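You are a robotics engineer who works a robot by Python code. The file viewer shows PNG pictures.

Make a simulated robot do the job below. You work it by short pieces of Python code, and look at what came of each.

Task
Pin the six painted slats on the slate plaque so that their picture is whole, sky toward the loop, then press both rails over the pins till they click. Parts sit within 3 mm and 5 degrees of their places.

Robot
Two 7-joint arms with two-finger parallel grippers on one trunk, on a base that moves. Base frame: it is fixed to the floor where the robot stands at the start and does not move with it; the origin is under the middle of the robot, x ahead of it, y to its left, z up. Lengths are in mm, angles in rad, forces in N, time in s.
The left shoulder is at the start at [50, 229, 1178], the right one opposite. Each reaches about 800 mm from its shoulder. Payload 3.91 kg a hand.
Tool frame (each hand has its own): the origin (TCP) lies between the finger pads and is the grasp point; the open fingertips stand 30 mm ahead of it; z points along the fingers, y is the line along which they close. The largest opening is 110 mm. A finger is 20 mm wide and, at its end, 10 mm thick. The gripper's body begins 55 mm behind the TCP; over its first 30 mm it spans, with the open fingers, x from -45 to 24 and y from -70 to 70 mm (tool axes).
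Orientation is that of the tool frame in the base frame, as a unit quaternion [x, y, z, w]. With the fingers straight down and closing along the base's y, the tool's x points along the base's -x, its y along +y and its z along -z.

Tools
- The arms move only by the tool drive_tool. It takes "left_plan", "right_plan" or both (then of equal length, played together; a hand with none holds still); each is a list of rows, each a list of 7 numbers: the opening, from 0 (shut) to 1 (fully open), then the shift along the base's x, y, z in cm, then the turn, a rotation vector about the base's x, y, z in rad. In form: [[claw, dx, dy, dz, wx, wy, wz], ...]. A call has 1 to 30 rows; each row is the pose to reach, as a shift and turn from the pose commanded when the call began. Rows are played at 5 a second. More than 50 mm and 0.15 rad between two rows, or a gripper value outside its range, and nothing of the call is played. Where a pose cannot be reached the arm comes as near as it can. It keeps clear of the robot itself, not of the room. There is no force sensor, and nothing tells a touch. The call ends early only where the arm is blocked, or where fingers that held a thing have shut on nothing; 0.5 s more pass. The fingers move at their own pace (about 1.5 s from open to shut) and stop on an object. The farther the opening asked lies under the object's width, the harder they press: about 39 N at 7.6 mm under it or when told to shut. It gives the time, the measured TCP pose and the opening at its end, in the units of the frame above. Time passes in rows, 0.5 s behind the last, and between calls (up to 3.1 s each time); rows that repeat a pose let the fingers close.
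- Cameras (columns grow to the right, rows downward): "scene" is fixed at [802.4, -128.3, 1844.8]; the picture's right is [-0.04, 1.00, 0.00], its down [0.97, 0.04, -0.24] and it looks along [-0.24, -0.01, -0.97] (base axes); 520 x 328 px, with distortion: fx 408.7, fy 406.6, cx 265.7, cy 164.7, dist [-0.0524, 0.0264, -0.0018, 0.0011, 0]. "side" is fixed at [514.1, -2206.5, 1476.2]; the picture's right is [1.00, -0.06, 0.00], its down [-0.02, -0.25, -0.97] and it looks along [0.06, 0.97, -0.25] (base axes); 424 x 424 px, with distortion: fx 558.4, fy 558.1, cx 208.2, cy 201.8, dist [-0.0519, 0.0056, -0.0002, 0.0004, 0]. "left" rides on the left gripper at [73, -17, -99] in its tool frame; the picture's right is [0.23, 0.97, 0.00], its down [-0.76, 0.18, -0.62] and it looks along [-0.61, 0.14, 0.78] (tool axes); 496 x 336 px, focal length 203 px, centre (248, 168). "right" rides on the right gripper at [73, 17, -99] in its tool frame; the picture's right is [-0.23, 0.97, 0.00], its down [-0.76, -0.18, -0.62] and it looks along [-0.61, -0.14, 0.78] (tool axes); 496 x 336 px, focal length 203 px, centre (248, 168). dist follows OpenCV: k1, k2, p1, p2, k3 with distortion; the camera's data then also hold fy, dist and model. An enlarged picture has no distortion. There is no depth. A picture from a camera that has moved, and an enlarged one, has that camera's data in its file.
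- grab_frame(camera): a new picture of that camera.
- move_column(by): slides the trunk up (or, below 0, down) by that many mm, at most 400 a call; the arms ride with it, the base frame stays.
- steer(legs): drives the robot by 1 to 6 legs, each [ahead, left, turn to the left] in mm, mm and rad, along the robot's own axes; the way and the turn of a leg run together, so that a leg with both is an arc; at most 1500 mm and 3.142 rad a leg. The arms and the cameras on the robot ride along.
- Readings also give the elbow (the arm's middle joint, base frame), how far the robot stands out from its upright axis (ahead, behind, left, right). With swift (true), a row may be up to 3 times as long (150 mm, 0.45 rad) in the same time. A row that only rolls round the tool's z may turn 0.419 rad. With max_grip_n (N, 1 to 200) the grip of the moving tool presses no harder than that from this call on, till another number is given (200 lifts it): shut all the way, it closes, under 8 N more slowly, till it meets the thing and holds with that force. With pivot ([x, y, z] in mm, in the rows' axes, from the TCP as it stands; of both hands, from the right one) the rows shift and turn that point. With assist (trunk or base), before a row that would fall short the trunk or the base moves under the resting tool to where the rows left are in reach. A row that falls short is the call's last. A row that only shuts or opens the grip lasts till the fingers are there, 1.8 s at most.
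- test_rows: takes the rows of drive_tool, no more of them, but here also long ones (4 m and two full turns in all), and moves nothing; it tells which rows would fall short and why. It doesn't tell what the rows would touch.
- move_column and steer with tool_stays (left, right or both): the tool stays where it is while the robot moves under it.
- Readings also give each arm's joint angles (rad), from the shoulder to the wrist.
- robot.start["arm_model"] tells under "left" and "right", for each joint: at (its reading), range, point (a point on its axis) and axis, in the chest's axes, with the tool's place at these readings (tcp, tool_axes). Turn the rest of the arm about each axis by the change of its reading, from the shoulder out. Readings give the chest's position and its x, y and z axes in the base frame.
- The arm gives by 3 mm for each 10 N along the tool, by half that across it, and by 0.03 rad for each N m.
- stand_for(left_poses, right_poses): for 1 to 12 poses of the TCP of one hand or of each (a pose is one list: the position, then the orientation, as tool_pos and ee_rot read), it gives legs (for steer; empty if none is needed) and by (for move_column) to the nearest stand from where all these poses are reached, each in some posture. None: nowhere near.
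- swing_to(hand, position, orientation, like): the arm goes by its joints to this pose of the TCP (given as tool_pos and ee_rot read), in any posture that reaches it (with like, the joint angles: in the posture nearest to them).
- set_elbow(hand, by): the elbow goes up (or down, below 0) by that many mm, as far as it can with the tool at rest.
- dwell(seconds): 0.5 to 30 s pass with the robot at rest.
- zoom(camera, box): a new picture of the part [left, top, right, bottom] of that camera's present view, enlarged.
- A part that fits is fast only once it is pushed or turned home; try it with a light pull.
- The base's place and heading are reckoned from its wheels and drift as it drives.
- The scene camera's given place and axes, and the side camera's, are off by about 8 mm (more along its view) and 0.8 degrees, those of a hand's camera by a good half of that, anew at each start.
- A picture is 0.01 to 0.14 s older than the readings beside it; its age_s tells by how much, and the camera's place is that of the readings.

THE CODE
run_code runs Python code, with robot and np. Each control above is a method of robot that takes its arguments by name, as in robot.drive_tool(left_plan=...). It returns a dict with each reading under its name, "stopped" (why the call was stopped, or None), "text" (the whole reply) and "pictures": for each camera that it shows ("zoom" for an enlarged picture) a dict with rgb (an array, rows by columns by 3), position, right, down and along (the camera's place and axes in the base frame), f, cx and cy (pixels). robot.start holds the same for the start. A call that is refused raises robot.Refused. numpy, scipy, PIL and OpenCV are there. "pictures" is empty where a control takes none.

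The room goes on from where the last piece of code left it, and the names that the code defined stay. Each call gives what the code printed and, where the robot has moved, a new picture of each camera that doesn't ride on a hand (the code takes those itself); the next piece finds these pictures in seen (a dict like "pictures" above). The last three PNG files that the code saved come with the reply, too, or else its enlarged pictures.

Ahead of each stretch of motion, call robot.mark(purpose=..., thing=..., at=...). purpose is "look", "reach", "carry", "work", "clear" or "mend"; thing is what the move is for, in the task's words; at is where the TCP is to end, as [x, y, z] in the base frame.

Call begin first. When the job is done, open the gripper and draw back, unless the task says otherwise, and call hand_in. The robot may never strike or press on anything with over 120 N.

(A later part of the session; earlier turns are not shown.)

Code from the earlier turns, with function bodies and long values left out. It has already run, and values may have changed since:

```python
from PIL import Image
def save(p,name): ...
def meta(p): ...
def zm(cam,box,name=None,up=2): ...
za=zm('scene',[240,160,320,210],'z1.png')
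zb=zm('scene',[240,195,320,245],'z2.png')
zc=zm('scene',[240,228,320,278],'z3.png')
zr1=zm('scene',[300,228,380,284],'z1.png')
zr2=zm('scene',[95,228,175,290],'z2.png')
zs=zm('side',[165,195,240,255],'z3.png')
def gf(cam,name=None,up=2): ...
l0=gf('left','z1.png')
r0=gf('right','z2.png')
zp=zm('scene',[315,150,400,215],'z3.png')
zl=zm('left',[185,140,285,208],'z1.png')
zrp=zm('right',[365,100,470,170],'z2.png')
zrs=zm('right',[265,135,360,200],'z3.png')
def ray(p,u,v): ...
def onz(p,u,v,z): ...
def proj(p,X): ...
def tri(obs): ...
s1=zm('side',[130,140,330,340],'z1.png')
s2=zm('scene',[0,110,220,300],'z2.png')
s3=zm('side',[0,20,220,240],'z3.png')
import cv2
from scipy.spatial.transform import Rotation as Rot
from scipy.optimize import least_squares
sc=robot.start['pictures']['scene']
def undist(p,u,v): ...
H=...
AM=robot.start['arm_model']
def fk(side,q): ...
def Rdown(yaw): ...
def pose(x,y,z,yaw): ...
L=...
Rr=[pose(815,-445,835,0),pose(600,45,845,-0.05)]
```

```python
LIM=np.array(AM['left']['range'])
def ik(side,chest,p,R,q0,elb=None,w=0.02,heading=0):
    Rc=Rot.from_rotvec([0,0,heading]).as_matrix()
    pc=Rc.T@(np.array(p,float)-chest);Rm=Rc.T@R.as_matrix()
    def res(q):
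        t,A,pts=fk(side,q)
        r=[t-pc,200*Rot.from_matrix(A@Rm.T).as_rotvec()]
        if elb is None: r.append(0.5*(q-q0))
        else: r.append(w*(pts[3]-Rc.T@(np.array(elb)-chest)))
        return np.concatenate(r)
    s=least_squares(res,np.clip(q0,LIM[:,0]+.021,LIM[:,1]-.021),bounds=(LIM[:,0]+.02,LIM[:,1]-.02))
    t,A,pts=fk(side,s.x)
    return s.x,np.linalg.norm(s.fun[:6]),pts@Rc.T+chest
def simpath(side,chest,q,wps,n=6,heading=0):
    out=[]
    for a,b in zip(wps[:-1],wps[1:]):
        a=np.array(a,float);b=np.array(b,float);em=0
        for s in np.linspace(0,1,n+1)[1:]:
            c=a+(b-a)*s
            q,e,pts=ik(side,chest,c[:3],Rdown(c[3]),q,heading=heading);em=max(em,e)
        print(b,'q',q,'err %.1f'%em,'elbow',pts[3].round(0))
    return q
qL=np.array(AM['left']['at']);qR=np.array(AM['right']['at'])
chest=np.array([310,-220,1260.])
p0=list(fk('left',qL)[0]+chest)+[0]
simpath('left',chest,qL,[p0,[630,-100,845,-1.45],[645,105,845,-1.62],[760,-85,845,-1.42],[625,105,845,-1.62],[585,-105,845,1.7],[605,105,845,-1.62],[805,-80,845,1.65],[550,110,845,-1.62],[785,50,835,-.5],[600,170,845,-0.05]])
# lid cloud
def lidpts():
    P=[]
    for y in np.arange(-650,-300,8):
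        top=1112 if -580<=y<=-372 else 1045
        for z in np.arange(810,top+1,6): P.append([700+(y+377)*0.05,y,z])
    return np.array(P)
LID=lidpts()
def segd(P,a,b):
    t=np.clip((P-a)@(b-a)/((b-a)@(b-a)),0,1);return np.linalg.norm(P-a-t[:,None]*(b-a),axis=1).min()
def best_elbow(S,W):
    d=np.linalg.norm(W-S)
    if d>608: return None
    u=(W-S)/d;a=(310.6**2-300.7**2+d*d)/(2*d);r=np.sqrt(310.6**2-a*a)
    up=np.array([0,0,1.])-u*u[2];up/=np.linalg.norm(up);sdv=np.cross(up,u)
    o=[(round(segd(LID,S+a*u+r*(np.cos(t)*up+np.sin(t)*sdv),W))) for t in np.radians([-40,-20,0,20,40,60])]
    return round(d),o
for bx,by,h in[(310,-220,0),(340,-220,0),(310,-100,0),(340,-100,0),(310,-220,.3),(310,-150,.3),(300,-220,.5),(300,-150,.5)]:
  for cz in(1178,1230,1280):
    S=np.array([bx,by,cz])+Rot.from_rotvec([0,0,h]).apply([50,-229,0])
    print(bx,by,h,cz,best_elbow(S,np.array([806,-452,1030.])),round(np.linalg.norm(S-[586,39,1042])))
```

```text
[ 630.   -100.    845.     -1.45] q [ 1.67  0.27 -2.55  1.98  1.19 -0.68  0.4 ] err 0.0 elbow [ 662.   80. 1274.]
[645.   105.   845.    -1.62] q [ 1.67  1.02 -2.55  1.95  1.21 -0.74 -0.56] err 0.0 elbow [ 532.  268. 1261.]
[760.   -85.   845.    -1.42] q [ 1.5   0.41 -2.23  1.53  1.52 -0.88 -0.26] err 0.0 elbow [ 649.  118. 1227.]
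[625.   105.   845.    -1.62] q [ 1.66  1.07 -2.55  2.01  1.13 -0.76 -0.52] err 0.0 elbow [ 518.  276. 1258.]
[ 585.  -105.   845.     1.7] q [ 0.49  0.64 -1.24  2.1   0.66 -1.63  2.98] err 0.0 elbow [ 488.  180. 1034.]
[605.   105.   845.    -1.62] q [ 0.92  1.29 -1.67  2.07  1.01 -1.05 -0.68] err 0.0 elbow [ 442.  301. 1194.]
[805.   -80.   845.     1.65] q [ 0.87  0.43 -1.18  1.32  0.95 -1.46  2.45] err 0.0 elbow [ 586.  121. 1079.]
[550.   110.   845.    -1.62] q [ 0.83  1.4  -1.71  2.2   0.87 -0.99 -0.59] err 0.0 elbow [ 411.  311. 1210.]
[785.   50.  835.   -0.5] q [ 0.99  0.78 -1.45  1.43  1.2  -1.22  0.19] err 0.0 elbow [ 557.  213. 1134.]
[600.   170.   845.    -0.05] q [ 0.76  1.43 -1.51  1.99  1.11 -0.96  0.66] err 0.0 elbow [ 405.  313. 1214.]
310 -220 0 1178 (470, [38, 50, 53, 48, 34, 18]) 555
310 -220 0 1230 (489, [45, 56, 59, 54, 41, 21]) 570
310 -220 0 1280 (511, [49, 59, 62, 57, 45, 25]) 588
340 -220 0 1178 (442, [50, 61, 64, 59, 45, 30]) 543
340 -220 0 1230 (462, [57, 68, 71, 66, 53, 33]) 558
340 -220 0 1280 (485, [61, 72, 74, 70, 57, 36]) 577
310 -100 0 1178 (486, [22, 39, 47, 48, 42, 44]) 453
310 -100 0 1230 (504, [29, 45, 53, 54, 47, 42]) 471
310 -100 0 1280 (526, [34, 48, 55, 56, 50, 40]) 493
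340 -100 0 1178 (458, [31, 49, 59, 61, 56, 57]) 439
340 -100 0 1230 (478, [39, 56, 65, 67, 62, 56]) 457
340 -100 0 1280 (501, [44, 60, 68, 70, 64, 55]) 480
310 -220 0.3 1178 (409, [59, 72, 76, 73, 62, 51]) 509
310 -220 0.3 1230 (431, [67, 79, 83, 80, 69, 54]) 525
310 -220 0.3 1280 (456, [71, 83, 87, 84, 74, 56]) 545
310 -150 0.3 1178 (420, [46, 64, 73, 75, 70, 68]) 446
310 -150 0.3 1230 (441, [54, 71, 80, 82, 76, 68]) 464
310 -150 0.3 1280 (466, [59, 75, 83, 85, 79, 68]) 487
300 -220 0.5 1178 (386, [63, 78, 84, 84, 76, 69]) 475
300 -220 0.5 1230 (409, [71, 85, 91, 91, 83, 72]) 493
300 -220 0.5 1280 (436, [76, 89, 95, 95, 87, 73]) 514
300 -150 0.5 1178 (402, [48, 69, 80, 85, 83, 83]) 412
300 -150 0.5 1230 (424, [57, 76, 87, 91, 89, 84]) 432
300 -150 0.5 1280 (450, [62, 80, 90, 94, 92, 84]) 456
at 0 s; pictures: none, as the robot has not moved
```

```python
s4=zm('side',[0,190,234,424],'z1.png')
s5=zm('side',[100,95,185,180],'z2.png')
s6=zm('side',[240,225,310,295],'z3.png')
print(meta(s4),meta(s5))
```

```text
{'position': array([  514.1, -2206.5,  1476.2]), 'right': array([ 1.  , -0.06,  0.  ]), 'down': array([-0.02, -0.25, -0.97]), 'along': array([ 0.06,  0.97, -0.25]), 'f': 995.6, 'cx': 377.4, 'cy': 21.1, 'age_s': 0.031} {'position': array([  514.1, -2206.5,  1476.2]), 'right': array([ 1.  , -0.06,  0.  ]), 'down': array([-0.02, -0.25, -0.97]), 'along': array([ 0.06,  0.97, -0.25]), 'f': 2770.9, 'cx': 539.0, 'cy': 532.1, 'age_s': 0.031}
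at 0 s; pictures: z1.png, z2.png, z3.png
```

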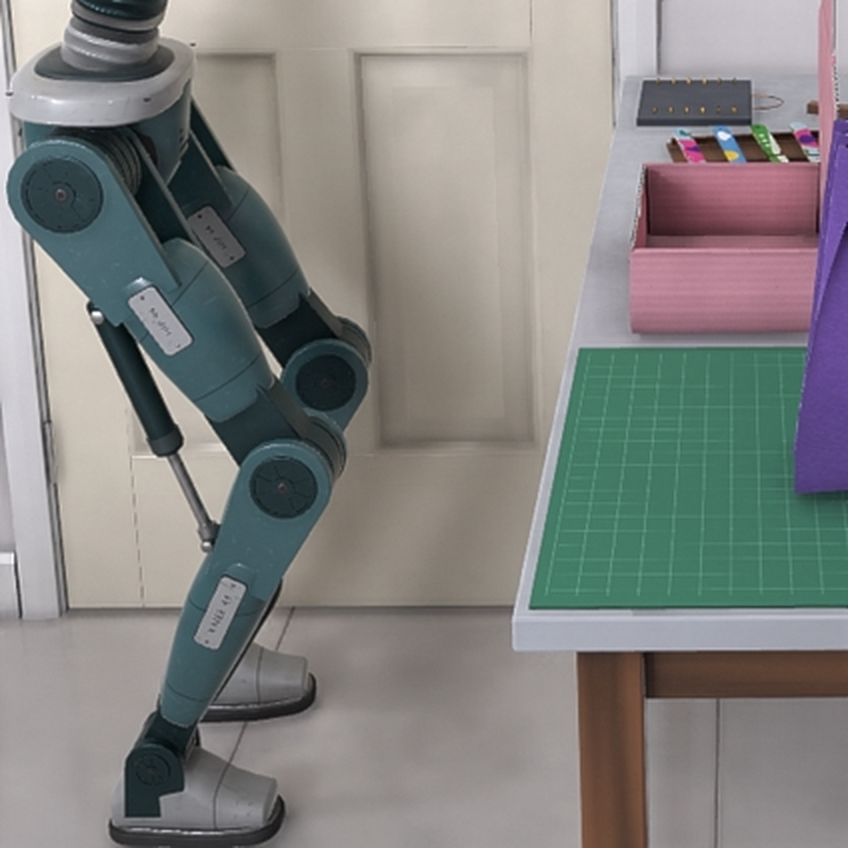

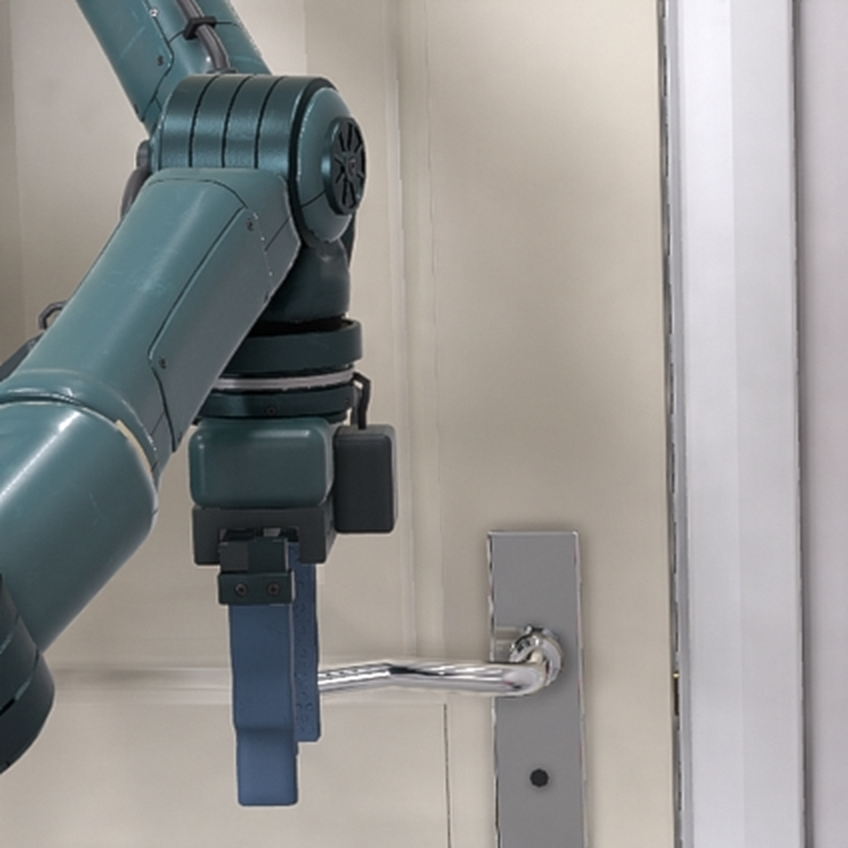

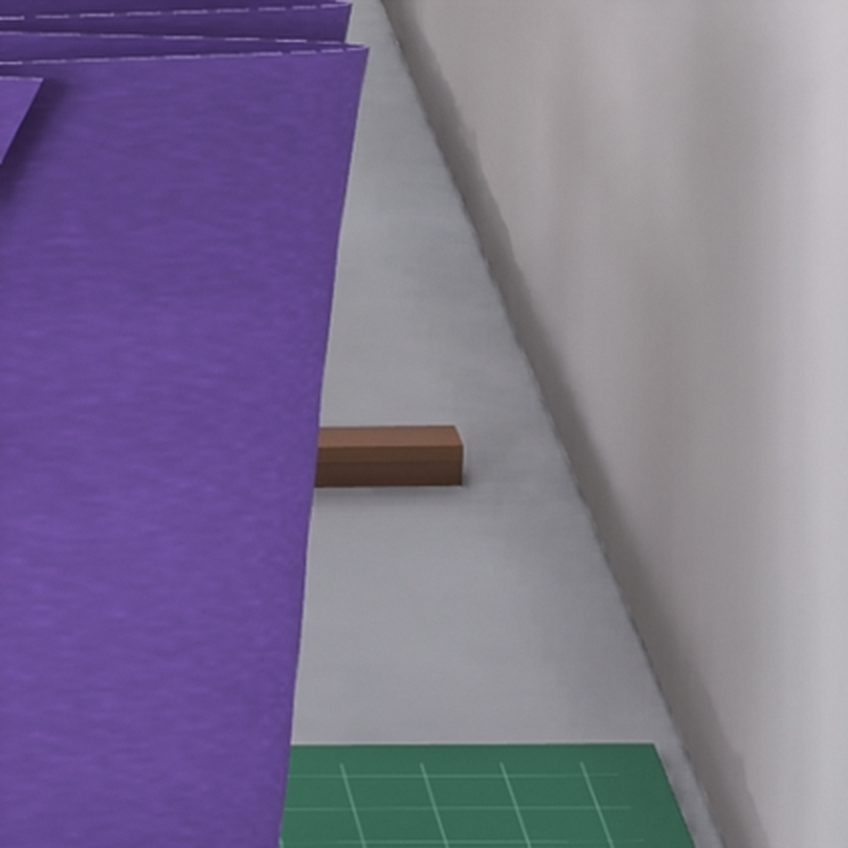

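```python
def ony(p,u,v,y):
    o,d=ray(p,u,v); return o+d*(y-o[1])/d[1]
print('pelvis front',ony(s4,195/2,70/2,0),'thigh',ony(s4,188/2,243/2,-130),'knee',ony(s4,345/2,455/2,-130),'chest',ony(s3,316/2,480/2,0),ony(s3,265/2,590/2,0),'head',ony(s3,325/2,215/2,-80))
print('table front',onz(s2,650/2,86/2,806),onz(s2,300/2,58/2,806),onz(s2,1000/2,114/2,806),'back',onz(s2,500/2,645/2,806))
for bx,by,h in[(350,-400,0),(350,-450,0),(350,-500,0),(350,-550,0),(370,-450,-.05),(370,-500,-.05),(350,-450,-.2),(350,-500,-.2),(340,-450,-.3),(340,-500,-.3)]:
  for cz in(1230,1275):
    S=np.array([bx,by,cz])+Rot.from_rotvec([0,0,h]).apply([50,229,0])
    print(bx,by,h,cz,S.round(),best_elbow(S,np.array([806,-452,1030.])),round(np.linalg.norm(S-[593,175,1042])),round(np.linalg.norm(S-[785,50,1030])))
for (bx,by,h) in [(360,-480,-.05),(345,-470,-.2)]:
    chest=np.array([bx,by,1260.])
    p0=list(Rot.from_rotvec([0,0,h]).apply(fk('left',qL)[0])+chest)+[h];print(p0)
    simpath('left',chest,qL,[p0,[630,-100,845,-1.45],[645,105,845,-1.62],[760,-85,845,-1.42],[625,105,845,-1.62],[585,-105,845,1.7],[605,105,845,-1.62],[805,-80,845,1.65],[550,110,845,-1.62],[785,50,835,-.5],[600,170,845,-0.05]],heading=h)
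```

```text
pelvis front [ 20.59   0.   889.97] thigh [  28.88 -130.    730.25] knee [ 184.75 -130.    474.51] chest [ 151.13    0.   1155.6 ] [  92.18    0.   1040.85] head [ 187.22  -80.   1423.91]
table front [ 474.91 -352.37  806.  ] [ 461.61 -633.84  806.  ] [488.08 -73.74 806.  ] back [ 900.88 -425.87  806.  ]
350 -400 0 1230 [ 400. -171. 1230.] (533, [16, 34, 47, 54, 60, 67]) 439 487
350 -400 0 1275 [ 400. -171. 1275.] (551, [21, 37, 48, 54, 57, 61]) 460 507
350 -450 0 1230 [ 400. -221. 1230.] (508, [24, 43, 56, 63, 64, 68]) 479 512
350 -450 0 1275 [ 400. -221. 1275.] (527, [29, 46, 58, 64, 64, 64]) 498 531
350 -500 0 1230 [ 400. -271. 1230.] (487, [32, 51, 63, 68, 66, 66]) 521 540
350 -500 0 1275 [ 400. -271. 1275.] (508, [37, 54, 65, 70, 68, 64]) 539 558
350 -550 0 1230 [ 400. -321. 1230.] (471, [41, 58, 68, 71, 66, 62]) 564 571
350 -550 0 1275 [ 400. -321. 1275.] (492, [45, 62, 71, 74, 69, 61]) 581 588
370 -450 -0.05 1230 [ 431. -224. 1230.] (482, [32, 53, 68, 76, 79, 82]) 470 490
370 -450 -0.05 1275 [ 431. -224. 1275.] (502, [37, 57, 70, 78, 79, 79]) 489 510
370 -500 -0.05 1230 [ 431. -274. 1230.] (461, [41, 61, 74, 81, 81, 80]) 513 520
370 -500 -0.05 1275 [ 431. -274. 1275.] (482, [46, 65, 77, 83, 82, 79]) 531 538
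350 -450 -0.2 1230 [ 444. -235. 1230.] (466, [37, 59, 74, 82, 85, 87]) 475 487
350 -450 -0.2 1275 [ 444. -235. 1275.] (487, [42, 63, 76, 84, 86, 85]) 495 507
350 -500 -0.2 1230 [ 444. -285. 1230.] (445, [46, 67, 80, 86, 86, 85]) 519 518
350 -500 -0.2 1275 [ 444. -285. 1275.] (467, [51, 71, 83, 89, 88, 84]) 537 537
340 -450 -0.3 1230 [ 455. -246. 1230.] (453, [41, 63, 78, 87, 90, 91]) 481 486
340 -450 -0.3 1275 [ 455. -246. 1275.] (475, [46, 67, 81, 89, 91, 90]) 500 506
340 -500 -0.3 1230 [ 455. -296. 1230.] (433, [51, 71, 84, 90, 91, 88]) 525 518
340 -500 -0.3 1275 [ 455. -296. 1275.] (455, [56, 75, 87, 93, 93, 88]) 543 537
[np.float64(703.5590948251765), np.float64(-401.3725342968158), np.float64(1144.1), -0.05]
[ 630.   -100.    845.     -1.45] q [ 1.66  1.47 -2.55  2.08  1.04 -0.82 -0.58] err 0.0 elbow [ 480.   51. 1247.]
[645.   105.   845.    -1.62] q [ 1.73  1.63 -2.5   1.47  1.65 -0.8  -1.76] err 0.0 elbow [ 434.   56. 1243.]
[760.   -85.   845.    -1.42] q [ 1.64  1.13 -2.45  1.66  1.51 -0.75 -0.82] err 0.0 elbow [ 580.   13. 1255.]
[625.   105.   845.    -1.62] q [ 1.72  1.7  -2.47  1.52  1.59 -0.82 -1.75] err 0.0 elbow [ 411.   56. 1240.]
[ 585.  -105.   845.     1.7] q [ 1.59  1.6  -2.55  2.19  0.89 -0.85  2.61] err 0.0 elbow [ 440.   56. 1244.]
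[605.   105.   845.    -1.62] q [ 1.5   1.73 -2.3   1.56  1.6  -0.77 -1.76] err 0.0 elbow [ 400.   56. 1249.]
[805.   -80.   845.     1.65] q [ 1.47  1.08 -2.2   1.48  1.59 -0.85  2.11] err 0.0 elbow [ 594.    3. 1232.]
[550.   110.   845.    -1.62] q [ 1.45  1.88 -2.29  1.63  1.55 -0.74 -1.82] err 0.0 elbow [ 356.   50. 1256.]
[785.   50.  835.   -0.5] q [ 1.42  1.18 -2.24  1.18  1.88 -0.81 -0.55] err 0.0 elbow [ 565.   20. 1227.]
[600.   170.   845.    -0.05] q [ 1.43  1.66 -2.3   1.29  1.91 -0.76 -0.53] err 0.0 elbow [ 422.   57. 1249.]
[np.float64(696.4512381608365), np.float64(-443.5962655062779), np.float64(1144.1), -0.2]
[ 630.   -100.    845.     -1.45] q [ 1.65  1.7  -2.55  2.12  0.99 -0.85 -0.6 ] err 0.0 elbow [ 473.   53. 1241.]
[645.   105.   845.    -1.62] q [ 1.7   1.86 -2.42  1.51  1.58 -0.84 -1.76] err 0.0 elbow [ 427.   54. 1236.]
[760.   -85.   845.    -1.42] q [ 1.64  1.35 -2.44  1.73  1.44 -0.78 -0.79] err 0.0 elbow [ 580.   22. 1251.]
[625.   105.   845.    -1.62] q [ 1.65  1.91 -2.39  1.55  1.55 -0.83 -1.77] err 0.0 elbow [ 410.   53. 1239.]
[ 585.  -105.   845.     1.7] q [ 1.57  1.81 -2.55  2.22  0.84 -0.85  2.6 ] err 0.0 elbow [ 439.   55. 1244.]
[605.   105.   845.    -1.62] q [ 1.31  1.88 -2.22  1.59  1.67 -0.67 -1.78] err 0.0 elbow [ 422.   55. 1268.]
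[805.   -80.   845.     1.65] q [ 1.37  1.29 -2.08  1.55  1.51 -0.87  2.15] err 0.0 elbow [ 595.   12. 1230.]
[550.   110.   845.    -1.62] q [ 1.32  2.01 -2.28  1.65  1.64 -0.63 -1.85] err 0.0 elbow [ 382.   49. 1277.]
[785.   50.  835.   -0.5] q [ 1.36  1.38 -2.18  1.25  1.84 -0.79 -0.53] err 0.0 elbow [ 569.   25. 1233.]
[600.   170.   845.    -0.05] q [ 1.35  1.82 -2.3   1.31  1.99 -0.69 -0.57] err 0.0 elbow [ 438.   55. 1261.]
at 0 s; pictures: none, as the robot has not moved
```

```python
for nm,X in[('R near tip',[362.2,-206.2-65,1073.7]),('R far tip',[362.2,-206.2+55,1073.7])]:
    print(nm,proj(s5,X)*2)
for nm,X in[('L near tip',[338.5,95.7-65,1032.1]),('L far tip',[338.5,95.7+55,1032.1])]:
    print(nm,proj(s5,X)*2)
f1=zm('scene',[185,0,285,62],'z1.png')
f2=zm('scene',[335,0,430,62],'z2.png')
for y in(-55,55,-65,65):
    print(y,proj(f1,[372.2,-206.2+y,1073.7])*2,proj(f2,[348.5,95.7+y,1032.1])*2)
f3=zm('left',[140,85,360,190],'z3.png')
for y in(-55,55):
  for x in(-10,10):
    print(x,y,proj(f3,[338.5+x,95.7+y,1032.1])*2)
```

```text
R near tip [303.63 823.93]
R far tip [326.62 758.39]
L near tip [301.83 773.09]
L far tip [322.   718.31]
-55 [260.4  534.17] [178.31 581.09]
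55 [803.99 551.93] [694.11 597.94]
-65 [211.04 532.56] [131.47 579.56]
65 [853.47 553.54] [741.05 599.47]
-10 -55 [136.19 212.46]
10 -55 [136.91 330.28]
-10 55 [833.33 360.39]
10 55 [781.24 455.63]
at 0 s; pictures: z1.png, z2.png, z3.png
```

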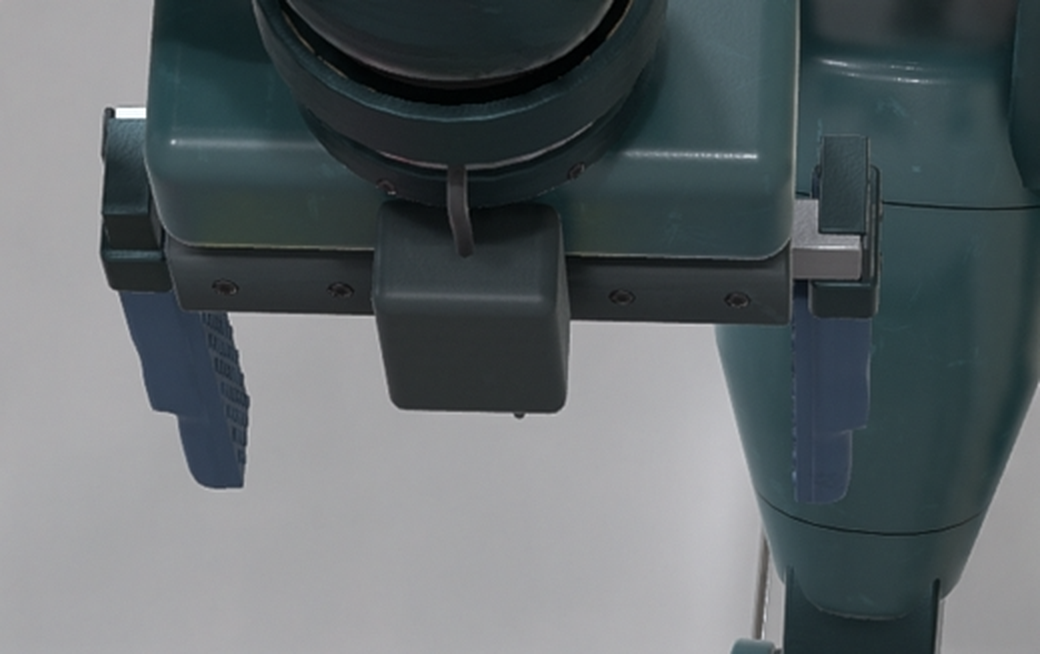

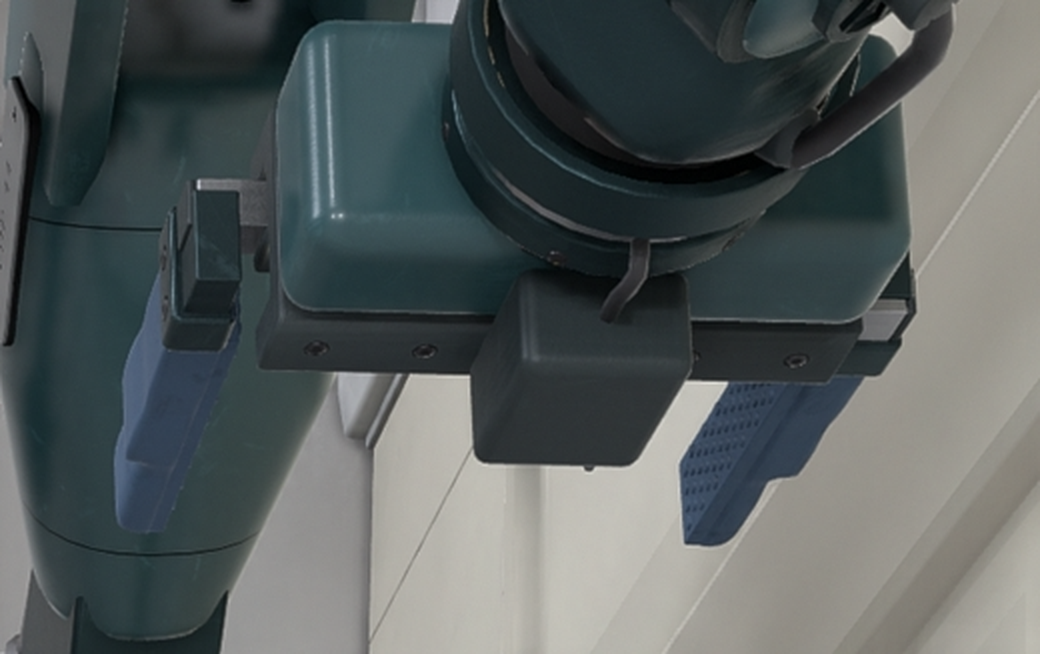

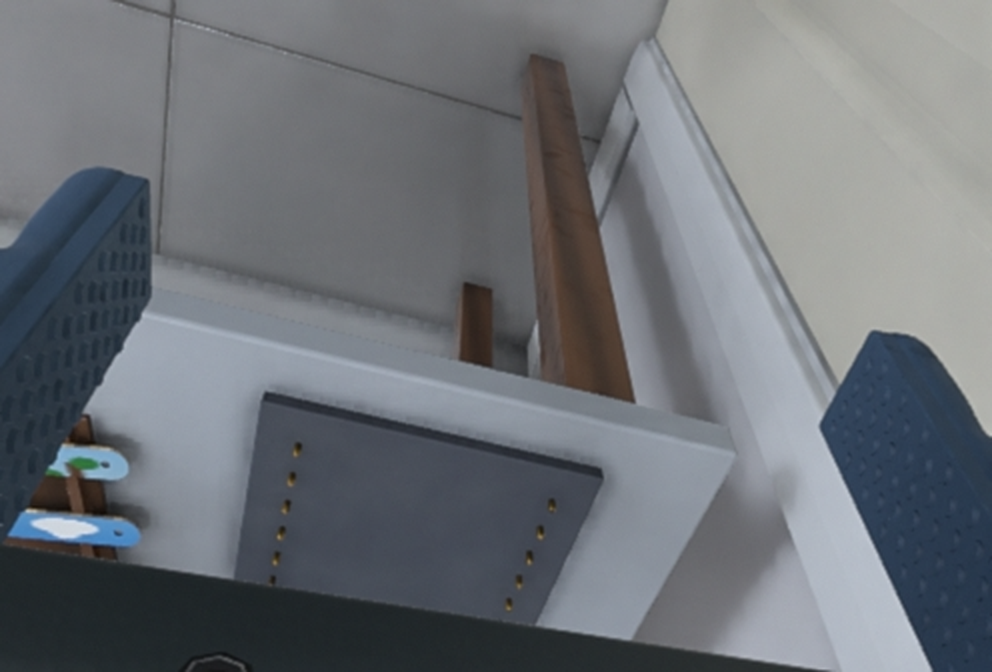

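```python
def corr(p,c):
    q=dict(p);R=Rot.from_rotvec(c[3:6])
    q['position']=np.array(p['position'])+c[:3]
    for k in('right','down','along'): q[k]=R.apply(np.array(p[k]))
    return q
O={ # name: list of (cam,pic,u2,v2)
'pL0':[(0,zp,293,122),(1,zs,169,366),(2,zl,208,236),(3,zrp,179,278)],
'pL5':[(0,zp,278,479),(1,zs,423,366)],
'pL3':[(0,zp,284,335),(1,zs,321,366),(2,zl,172,420)],
'pR0':[(0,zp,786,162),(1,zs,182,275),(2,zl,769,359),(3,zrp,809,190)],
'pR4':[(0,zp,782,447),(1,zs,375,274),(2,zl,673,577),(3,zrp,667,479)],
'pR5':[(0,zp,781,520),(1,zs,423,274),(3,zrp,635,542)],
'hA0':[(0,za,144,221),(3,zrs,186,281)],'hB0':[(0,za,159,433),(3,zrs,224,414)],'hC0':[(0,zb,175,206),(3,zrs,261,541)],
'hA1':[(0,za,785,161),(1,zs,253,442),(2,f3,105,465)],'hB1':[(0,za,808,384),(1,zs,377,435),(3,zrs,771,283),(2,f3,118,533)],'hC1':[(0,zb,828,143),(1,zs,496,429),(3,zrs,780,416)],'hD1':[(0,zb,852,380),(1,zs,623,423),(3,zrs,789,546)],
'lid':[(0,s2,462,312),(1,s1,415,133)],'r2':[(0,zr2,452,588),(1,s6,463,446)],'r1':[(0,zr1,560,59),(1,zs,653,358)],'r1b':[(0,zr1,552,66),(1,zs,653,388)],
'pc':[(0,zp,856,102),(2,zl,879,291),(3,zrp,921,75),(1,zs,134,281)],
}
KN=[(0,f1,243,487,[372.2,-261.1,1073.7]),(0,f1,795,501,[372.2,-151.3,1073.7]),(0,f2,164,531,[348.5,40.7,1032.1]),(0,f2,684,544,[348.5,150.7,1032.1]),
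(1,s5,267,805,[362.2,-269,1073.7]),(1,s5,319,741,[372.2,-151.3,1073.7]),
(2,f3,149,180,[328.5,40.7,1032.1]),(2,f3,151,295,[348.5,40.7,1032.1]),(2,f3,872,331,[328.5,150.7,1032.1]),(2,f3,821,425,[348.5,150.7,1032.1]),
(3,r0,331,278,[352.2,-261.1,1073.7]),(3,r0,353,316,[372.2,-261.1,1073.7]),(3,r0,649,212,[352.2,-151.3,1073.7]),(3,r0,649,261,[372.2,-151.3,1073.7])]
names=list(O)
X0=np.array([tri([(p,u/2,v/2) for c,p,u,v in O[n]])[0] for n in names])
def res(x):
    C=x[:24].reshape(4,6);X=x[24:].reshape(-1,3);r=[]
    for n,P in zip(names,X):
        for c,p,u,v in O[n]:
            q=corr(p,C[c]);r+=list((proj(q,P)-[u/2,v/2])*np.linalg.norm(P-q['position'])/q['f']/(3 if n=='lid' else 0.6))
    for c,p,u,v,P in KN:
        q=corr(p,C[c]);r+=list((proj(q,P)-[u/2,v/2])*np.linalg.norm(P-q['position'])/q['f']/1.0)
    for c in range(4): r+=list(C[c,:3]/(8 if c<2 else 4))+list(C[c,3:]/(0.012 if c<2 else 0.007))
    return np.array(r)
s=least_squares(res,np.r_[np.zeros(24),X0.ravel()],x_scale='jac')
C0=s.x[:24].reshape(4,6);print(C0*[1,1,1,57.3,57.3,57.3],np.sqrt(np.mean(s.fun**2)))
for n,P in zip(names,s.x[24:].reshape(-1,3)): print(n,P)
```

```text
[[ 3.43 -6.67 -2.69  0.38 -0.34 -0.57]
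 [10.34  0.34 -3.29 -0.11  0.17 -0.1 ]
 [ 6.04 -1.59 -1.43 -0.22 -0.4  -0.48]
 [ 4.28  1.6  -4.36 -0.16 -0.04  0.66]] 0.47541205761979394
pL0 [550.72  44.9  816.28]
pL5 [644.47  39.55 815.81]
pL3 [606.99  41.71 815.99]
pR0 [557.7  172.58 816.03]
pR4 [632.68 168.4  816.09]
pR5 [651.44 167.49 815.82]
hA0 [ 595.1  -171.54  813.29]
hB0 [ 637.4  -167.12  813.18]
hC0 [ 682.58 -162.31  812.67]
hA1 [579.37 -44.79 813.58]
hB1 [624.07 -40.1  813.58]
hC1 [666.82 -35.65 813.36]
hD1 [712.83 -30.77 813.12]
lid [ 708.23 -378.55 1105.5 ]
r2 [ 872.07 -462.6   810.3 ]
r1 [732.59  65.66 809.39]
r1b [733.02  66.24 797.42]
pc [539.39 193.37 807.9 ]
at 0 s; pictures: none, as the robot has not moved
```

```python
print('purple top',ony(corr(s1,C0[1]),592/2,377/2,-1000),ony(corr(s1,C0[1]),535/2,350/2,-850),onz(corr(s1,C0[1]),545/2,785/2,800))
def st(r):
    global last
    last=r
    print({k:r[k] for k in('stopped','time_s','left_tool_pos','left_ee_rot','left_width','left_joint angles','left_elbow','right_tool_pos','chest position','robot x, y, heading') if k in r})
robot.mark(purpose='reach',thing='sky slat with sun and cloud',at=[713,-374,1162])
st(robot.move_column(by=100))
r=robot.steer(legs=[[372,-465,0]]);st(r);print(r['text'])
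```

```text
purple top [  743.27 -1000.    1094.42] [ 735.22 -850.   1065.26] [ 739.58 -895.87  800.  ]
{'stopped': None, 'time_s': 1.8, 'left_tool_pos': [339.7, 95.5, 1162.4], 'left_ee_rot': [0.0, 1.0, -0.001, 0.0], 'left_width': 110.1, 'left_joint angles': [2.705, 0.166, -2.529, 2.145, 2.602, -0.792, 0.92], 'left_elbow': [194.0, 268.0, 1547.8], 'right_tool_pos': [361.7, -206.7, 1203.5], 'chest position': [0.3, -0.3, 1279.5], 'robot x, y, heading': [-2.6, -2.4, -0.003]}
{'stopped': "stopped in leg 1: the robot was blocked (the scanner: something stands in the base's way); the commanded pose is now the measured one", 'time_s': 10.0, 'left_tool_pos': [648.4, -292.0, 1163.1], 'left_ee_rot': [0.001, 1.0, 0.0, 0.001], 'left_width': 110.1, 'left_joint angles': [2.707, 0.168, -2.529, 2.143, 2.602, -0.794, 0.92], 'left_elbow': [504.5, -118.5, 1548.2], 'right_tool_pos': [669.8, -595.0, 1203.2], 'chest position': [309.2, -386.1, 1277.9], 'robot x, y, heading': [310.6, -383.7, -0.004]}
time_s: 10.0
left_tool_pos: [648.4, -292.0, 1163.1]
left_ee_rot: [0.001, 1.0, 0.0, 0.001]
left_width: 110.1
left_joint angles: [2.707, 0.168, -2.529, 2.143, 2.602, -0.794, 0.92]
left_elbow: [504.5, -118.5, 1548.2]
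right_tool_pos: [669.8, -595.0, 1203.2]
right_ee_rot: [0.002, 1.0, -0.001, 0.0]
right_width: 109.8
right_joint angles: [1.449, 0.881, -1.007, 2.121, -1.382, 2.009, -1.883]
right_elbow: [566.0, -842.7, 1263.4]
trunk travel left (down, up): [-499.0, 4.0]
robot x, y, heading: [310.6, -383.7, -0.004]
stands out: [407.0, 295.0, 335.0, 527.0]
chest position: [309.2, -386.1, 1277.9]
chest axes: [[1.0, -0.0044, 0.0], [0.0044, 1.0, 0.0], [0.0, 0.0, 1.0]]
stopped in leg 1: the robot was blocked (the scanner: something stands in the base's way); the commanded pose is now the measured one
at 10 s; pictures: scene, side
```

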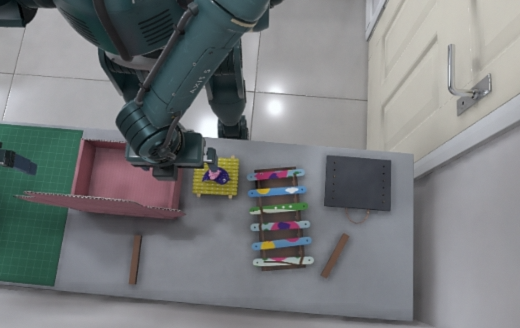

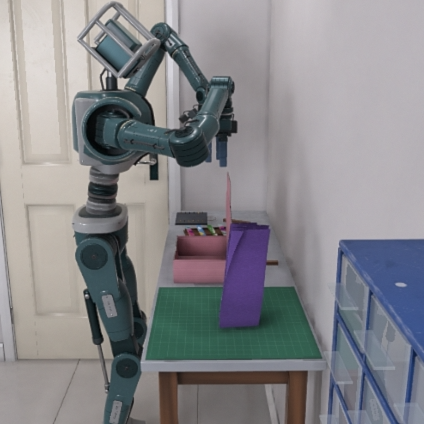

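```python
r=robot.grab_frame(camera='left');print(r['text']);print(r.keys())
l1=gf('left','z1.png');print(meta(l1))
def camtool(p,pos,quat):
    R=Rot.from_quat(quat).inv()
    return R.apply(np.array(p['position'])-pos),R.apply(np.array([p['right'],p['down'],p['along']]))
np.set_printoptions(precision=4)
print(camtool(l0,robot.start['left_tool_pos'],robot.start['left_ee_rot']))
print(camtool(l1,last['left_tool_pos'],last['left_ee_rot']))
np.set_printoptions(precision=2)
g=zm('left',[300,60,496,230],'z2.png')
```

```text
taken
dict_keys(['stopped', 'text', 'taken', 'pictures'])
{'position': array([ 575.2, -307.7, 1261. ]), 'right': array([-0.22,  0.97,  0.  ]), 'down': array([0.76, 0.18, 0.62]), 'along': array([ 0.61,  0.14, -0.78]), 'f': 203.2, 'cx': 248.0, 'cy': 168.0, 'age_s': 0.038}
(array([ 73.7   , -17.5952, -97.565 ]), array([[ 0.2271,  0.9739, -0.0009],
       [-0.7605,  0.1767, -0.6249],
       [-0.6083,  0.1427,  0.7808]]))
(array([ 72.9725, -15.8462, -98.0462]), array([[ 0.2259,  0.9742, -0.0005],
       [-0.7633,  0.1766, -0.6215],
       [-0.6053,  0.1408,  0.7835]]))
at 10 s; pictures: z1.png, z2.png
```

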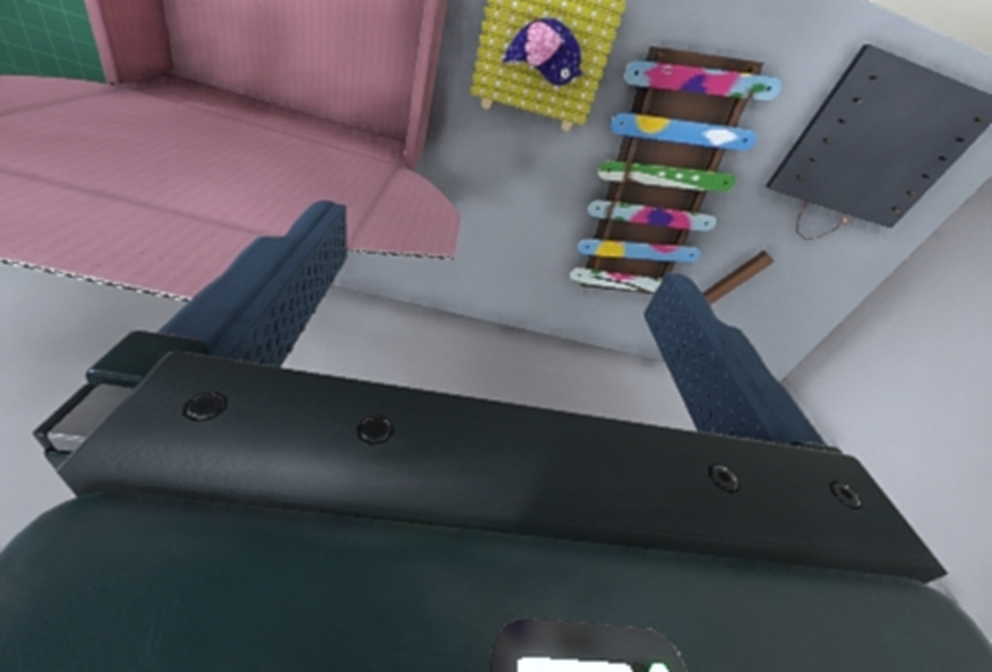

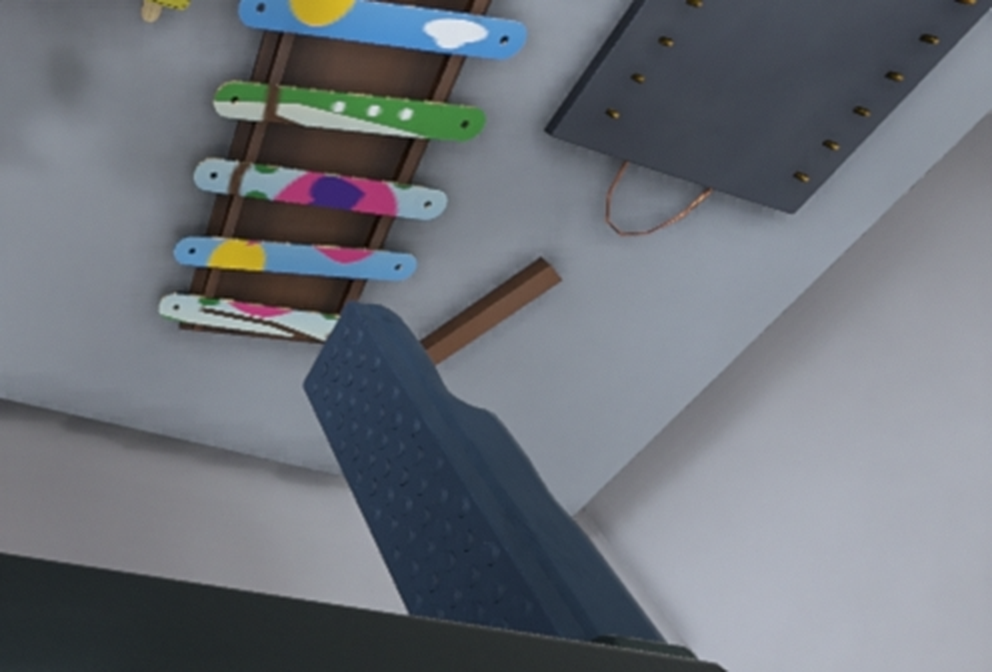

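```python
import time
from scipy import ndimage as ndi
from scipy.spatial import ConvexHull
def Rcam(p):
    M=np.array([p['right'],p['down'],p['along']],float).T
    U,_,V=np.linalg.svd(M);return U@V
def withpose(p,pos,R):
    q=dict(p);q['position']=np.array(pos);q['right'],q['down'],q['along']=R[:,0],R[:,1],R[:,2];return q
def samp(p,uv):
    im=np.asarray(p['rgb']).astype(np.float32)
    return cv2.remap(im,(uv[...,0]-.5).astype(np.float32),(uv[...,1]-.5).astype(np.float32),cv2.INTER_CUBIC,borderMode=cv2.BORDER_REPLICATE)
def rect(p,c,half=10,res=.1):
    a=np.arange(-half,half+1e-6,res);gx,gy=np.meshgrid(a,a,indexing='ij')
    return samp(p,proj(p,np.stack([c[0]+gx,c[1]+gy,np.full_like(gx,c[2])],-1)))
RH=2.3
def findhole(p,c,search=4):
    c=np.array(c,float);half=search+4;res=.1
    im=ndi.gaussian_filter(rect(p,c,half,res),(1.5,1.5,0))
    gx=np.gradient(im,axis=0);gy=np.gradient(im,axis=1);S=0
    for t in np.linspace(0,2*np.pi,32,endpoint=False):
        gm=np.minimum(np.linalg.norm(gx*np.cos(t)+gy*np.sin(t),axis=2),8)
        S=S+ndi.shift(gm,(-RH/res*np.cos(t),-RH/res*np.sin(t)),order=0)
    n=int(4/res);S[:n]=0;S[-n:]=0;S[:,:n]=0;S[:,-n:]=0
    i,j=np.unravel_index(S.argmax(),S.shape);c=c+[i*res-half,j*res-half,0]
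    px=np.linalg.norm(c-p['position'])/p['f']
    th=np.linspace(0,2*np.pi,72,endpoint=False);D=np.stack([np.cos(th),np.sin(th),0*th],1)
    for it in range(3):
        rr=np.arange(RH+.7+1.5*px,RH-1.0,-.04)
        pr=samp(p,proj(p,c+D[:,None]*rr[None,:,None]))
        pr=ndi.gaussian_filter1d(pr,1.5,axis=1)
        dd=np.linalg.norm(pr-pr[:,:5].mean(1,keepdims=True),axis=2);E=[]
        for k in range(72):
            w=np.where(dd[k]>25)[0]
            if len(w)==0: continue
            top=dd[k,w[0]:w[0]+int(2*px/.04)+2].max();m=np.where(dd[k]>top/2)[0][0]
            E.append((c+D[k]*rr[m])[:2])
        if len(E)<20: return None
        E=np.array(E)
        s=least_squares(lambda x:np.linalg.norm(E-x[:2],axis=1)-x[2],[c[0],c[1],RH],loss='cauchy',f_scale=.08)
        c[:2]=s.x[:2]
    vis=np.clip(rect(p,c,6,.1),0,255).astype(np.uint8).copy();cv2.circle(vis,(60*16,60*16),int(s.x[2]*160),(255,0,0),1,cv2.LINE_AA,4)
    return c,s.x[2],float(np.median(abs(s.fun))),vis
PIN=dict(r=1.8,h=9.,hc=2.5,rt=.7)
def pinhull(p,tip,P=None):
    P=P or PIN
    th=np.linspace(0,2*np.pi,32,endpoint=False);D=np.stack([np.cos(th),np.sin(th),0*th],1)
    X=np.vstack([tip+D*P['rt'],tip+D*P['r']-[0,0,P['hc']],tip+D*P['r']-[0,0,P['h']]])
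    uv=proj(p,X);return uv[ConvexHull(uv).vertices]
def mont(vs,name,n=6,up=1):
    h=max(v.shape[0] for v in vs);w=max(v.shape[1] for v in vs);M=np.zeros((h*((len(vs)+n-1)//n),w*n,3),np.uint8)
    for i,v in enumerate(vs): M[i//n*h:i//n*h+v.shape[0],i%n*w:i%n*w+v.shape[1]]=v
    Image.fromarray(M).resize((M.shape[1]*up,M.shape[0]*up),Image.LANCZOS).save(name)
def zat(cam,u,v,k=6):
    W,Hh={'left':(496,336),'right':(496,336),'scene':(520,328),'side':(424,424)}[cam]
    w,h=int(np.ceil(W/k)),int(np.ceil(Hh/k));l=int(np.clip(u-w/2,0,W-w));t=int(np.clip(v-h/2,0,Hh-h))
    return robot.zoom(camera=cam,box=[l,t,l+w,t+h])['pictures']['zoom']
t0=time.time()
V1=[zat('left',u,v) for u,v in[(350,50),(330,95),(320,130),(425,50),(460,80),(420,95)]]
print(time.time()-t0,meta(V1[0]))
HOLE={}
vs=[]
for k,(p,a,b) in H.items():
    q=corr(p,C0[0])
    for i,ab in enumerate((a,b)):
        c,rr,e,v=findhole(q,onz(q,ab[0]/2,ab[1]/2,813.2),1);HOLE[k+str(i)]=c;vs.append(v);print(k,i,c,round(rr,2),round(e,3))
for k,c0 in HOLE.items():
    best=min(V1,key=lambda p:np.abs((proj(corr(p,C0[2]),c0)-[248,168])/[248,168]).max())
    o=findhole(corr(best,C0[2]),c0,12)
    if o: vs.append(o[3]);print(k,o[0]-c0,round(o[1],2),round(o[2],3))
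mont(vs,'z1.png',8)
```

```text
4.053767442703247 {'position': array([ 575.2, -307.7, 1261. ]), 'right': array([-0.22,  0.97,  0.  ]), 'down': array([0.76, 0.18, 0.62]), 'along': array([ 0.61,  0.14, -0.78]), 'f': 1214.5, 'cx': -358.6, 'cy': 873.2, 'age_s': 0.038}
A 0 [ 595.11 -171.48  813.2 ] 2.22 0.019
A 1 [579.58 -44.54 813.2 ] 2.21 0.025
B 0 [ 637.6  -167.01  813.2 ] 2.2 0.011
B 1 [624.28 -39.8  813.2 ] 2.19 0.002
C 0 [ 682.62 -162.28  813.2 ] 2.19 0.038
C 1 [667.02 -35.37 813.2 ] 2.2 0.012
D 0 [ 724.02 -157.89  813.2 ] 2.21 0.015
D 1 [712.89 -30.54 813.2 ] 2.2 0.026
E 0 [ 771.06 -152.95  813.2 ] 2.23 0.001
E 1 [753.31 -26.4  813.2 ] 2.21 0.019
F 0 [ 810.24 -148.83  813.2 ] 2.22 0.003
F 1 [801.34 -21.31 813.2 ] 2.21 0.016
A0 [ 4.05 -2.96  0.  ] 2.2 0.018
A1 [ 4.35 -2.51  0.  ] 2.2 0.006
B0 [ 4.3  -3.13  0.  ] 2.2 0.02
B1 [ 4.62 -2.68  0.  ] 2.19 0.019
C0 [ 4.25 -3.36  0.  ] 2.12 0.037
C1 [ 4.63 -2.85  0.  ] 2.17 0.001
D0 [ 4.42 -3.48  0.  ] 2.1 0.025
D1 [ 4.81 -3.05  0.  ] 2.15 0.036
E0 [ 4.46 -3.6   0.  ] 2.13 0.021
E1 [ 4.84 -3.16  0.  ] 2.14 0.029
F0 [ 4.59 -3.78  0.  ] 2.08 0.029
at 10 s; pictures: z1.png
```

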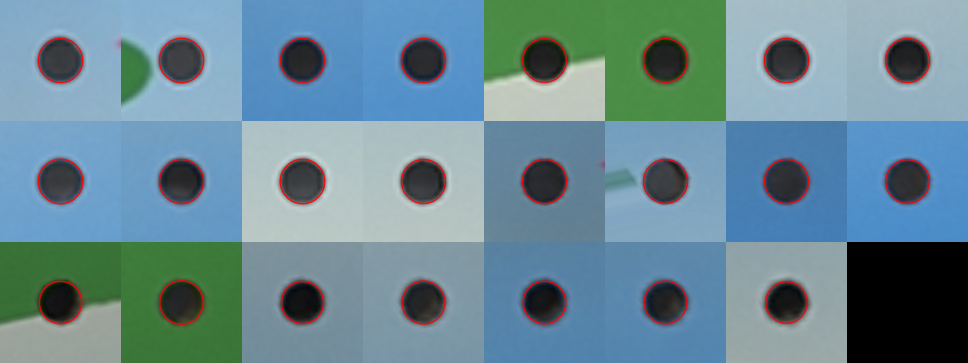

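```python
from scipy.interpolate import PchipInterpolator
CMD={'left':[np.array([648.3,-291.3,1163.0]),Rot.from_quat([0.0015,1,0,0.0005]),110.],'right':[np.array([669.8,-595.0,1203.2]),Rot.from_quat([0.002,1,-0.0005,0]),110.]}
def plan(wps,hand='left',v=34,w=0.125,nmin=1,hold=0,sm=0.0):
    # wps: list of (pos, Rot or None, width or None); smooth path, eased ends
    p0,R0,w0=CMD[hand];P=[np.r_[p0,0,0,0,w0]];Rp=R0
    for pos,R,wd in wps:
        R=Rp if R is None else R
        rv=(R*R0.inv()).as_rotvec();pred=P[-1][3:6]+(R*Rp.inv()).as_rotvec()
        if np.linalg.norm(rv)>1e-6:
            alt=rv*(1-2*np.pi/np.linalg.norm(rv))
            if np.linalg.norm(alt-pred)<np.linalg.norm(rv-pred): rv=alt
        P.append(np.r_[pos,rv,P[-1][6] if wd is None else wd]);Rp=R
    P=np.array(P);d=np.diff(P,axis=0)
    T=np.r_[0,np.cumsum(np.maximum.reduce([np.linalg.norm(d[:,:3],axis=1)/v,np.linalg.norm(d[:,3:6],axis=1)/w,np.full(len(d),0.8 if len(d)>1 else 1e-3)]))]
    f=PchipInterpolator(T,P)
    n=max(nmin,int(np.ceil(T[-1])))
    while True:
        s=np.arange(n+1)/n;s=s-sm*np.sin(2*np.pi*s)/(2*np.pi)
        Q=f(s*T[-1]);dq=np.diff(Q,axis=0)
        if np.linalg.norm(dq[:,:3],axis=1).max()<48 and np.linalg.norm(dq[:,3:6],axis=1).max()<0.146: break
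        n+=1
    rows=[[float(np.clip(q[6]/110,0,1))]+[float(x) for x in np.r_[(q[:3]-p0)/10,q[3:6]]] for q in Q[1:]]
    return rows+[rows[-1]]*hold,[P[-1][:3],Rp,P[-1][6]]
LOG=[]
def go(wps,hand='left',grip=None,test=False,**kw):
    rows,end=plan(wps,hand,**kw)
    if test: print(len(rows),robot.test_rows(**{hand+'_plan':rows[:30] if len(rows)<=30 else rows[::-2][::-1]})['text']);return
    assert len(rows)<=30,len(rows)
    a={hand+'_plan':rows}
    if grip: a['max_grip_n']=grip
    r=robot.drive_tool(**a);CMD[hand]=end
    global last;last=r
    ep=np.array(r[hand+'_tool_pos'])-end[0];er=(Rot.from_quat(r[hand+'_ee_rot'])*end[1].inv()).as_rotvec()
    LOG.append((hand,list(end),{k:v for k,v in r.items() if k!='pictures'}))
    print(len(rows),'rows t',r['time_s'],'stopped',r['stopped'],'pos',r[hand+'_tool_pos'],'err',ep,'mrad',(er*1e3).round(1),'w',r[hand+'_width'],'elbow',r[hand+'_elbow'],'q',r[hand+'_joint angles'],'chest',r['chest position'])
    if r['stopped']: print(r['text']);raise RuntimeError('stopped')
    return r
wp=[([640,-190,1110],Rdown(-0.6),70),([636,-125,1010],Rdown(-1.2),34)]
go(wp,test=True,sm=.4)
robot.mark(purpose='reach',thing='sky slat with sun and cloud',at=[635,-106,839])
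r=go(wp,sm=.4);print(r['text'],list(r['pictures']))
l2=gf('left','z1.png');print(meta(l2))
```

```text
12 every row is in reach
12 rows t 12.8 stopped None pos [636.8, -125.5, 1010.4] err [ 0.8 -0.5  0.4] mrad [-3.3  2.3  1.8] w 34.6 elbow [501.6, 113.6, 1322.4] q [1.955, 1.124, -2.321, 2.285, 1.435, -1.161, -0.068] chest [309.1, -384.5, 1279.4]
time_s: 12.8
left_tool_pos: [636.8, -125.5, 1010.4]
left_ee_rot: [0.564, 0.826, -0.002, 0.0]
left_width: 34.6
left_joint angles: [1.955, 1.124, -2.321, 2.285, 1.435, -1.161, -0.068]
left_elbow: [501.6, 113.6, 1322.4]
right_tool_pos: [669.9, -594.8, 1203.5]
right_ee_rot: [0.002, 1.0, -0.001, 0.0]
right_width: 109.8
right_joint angles: [1.447, 0.883, -1.007, 2.121, -1.384, 2.009, -1.883]
right_elbow: [567.1, -844.5, 1264.3]
left joints allow a turn about the tool's z of: [2.967, -2.967]
trunk travel left (down, up): [-499.0, 4.0]
robot x, y, heading: [310.6, -383.6, -0.004]
stands out: [407.0, 295.0, 572.0, 526.0]
chest position: [309.1, -384.5, 1279.4]
chest axes: [[1.0, -0.0043, 0.0], [0.0043, 1.0, -0.0002], [0.0, 0.0002, 1.0]] []
{'position': array([ 594.2,  -61.9, 1108.3]), 'right': array([ 0.82,  0.57, -0.01]), 'down': array([ 0.45, -0.64,  0.62]), 'along': array([ 0.35, -0.52, -0.78]), 'f': 203.2, 'cx': 248.0, 'cy': 168.0, 'age_s': 0.017}
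at 13 s; pictures: scene, side, z1.png
```

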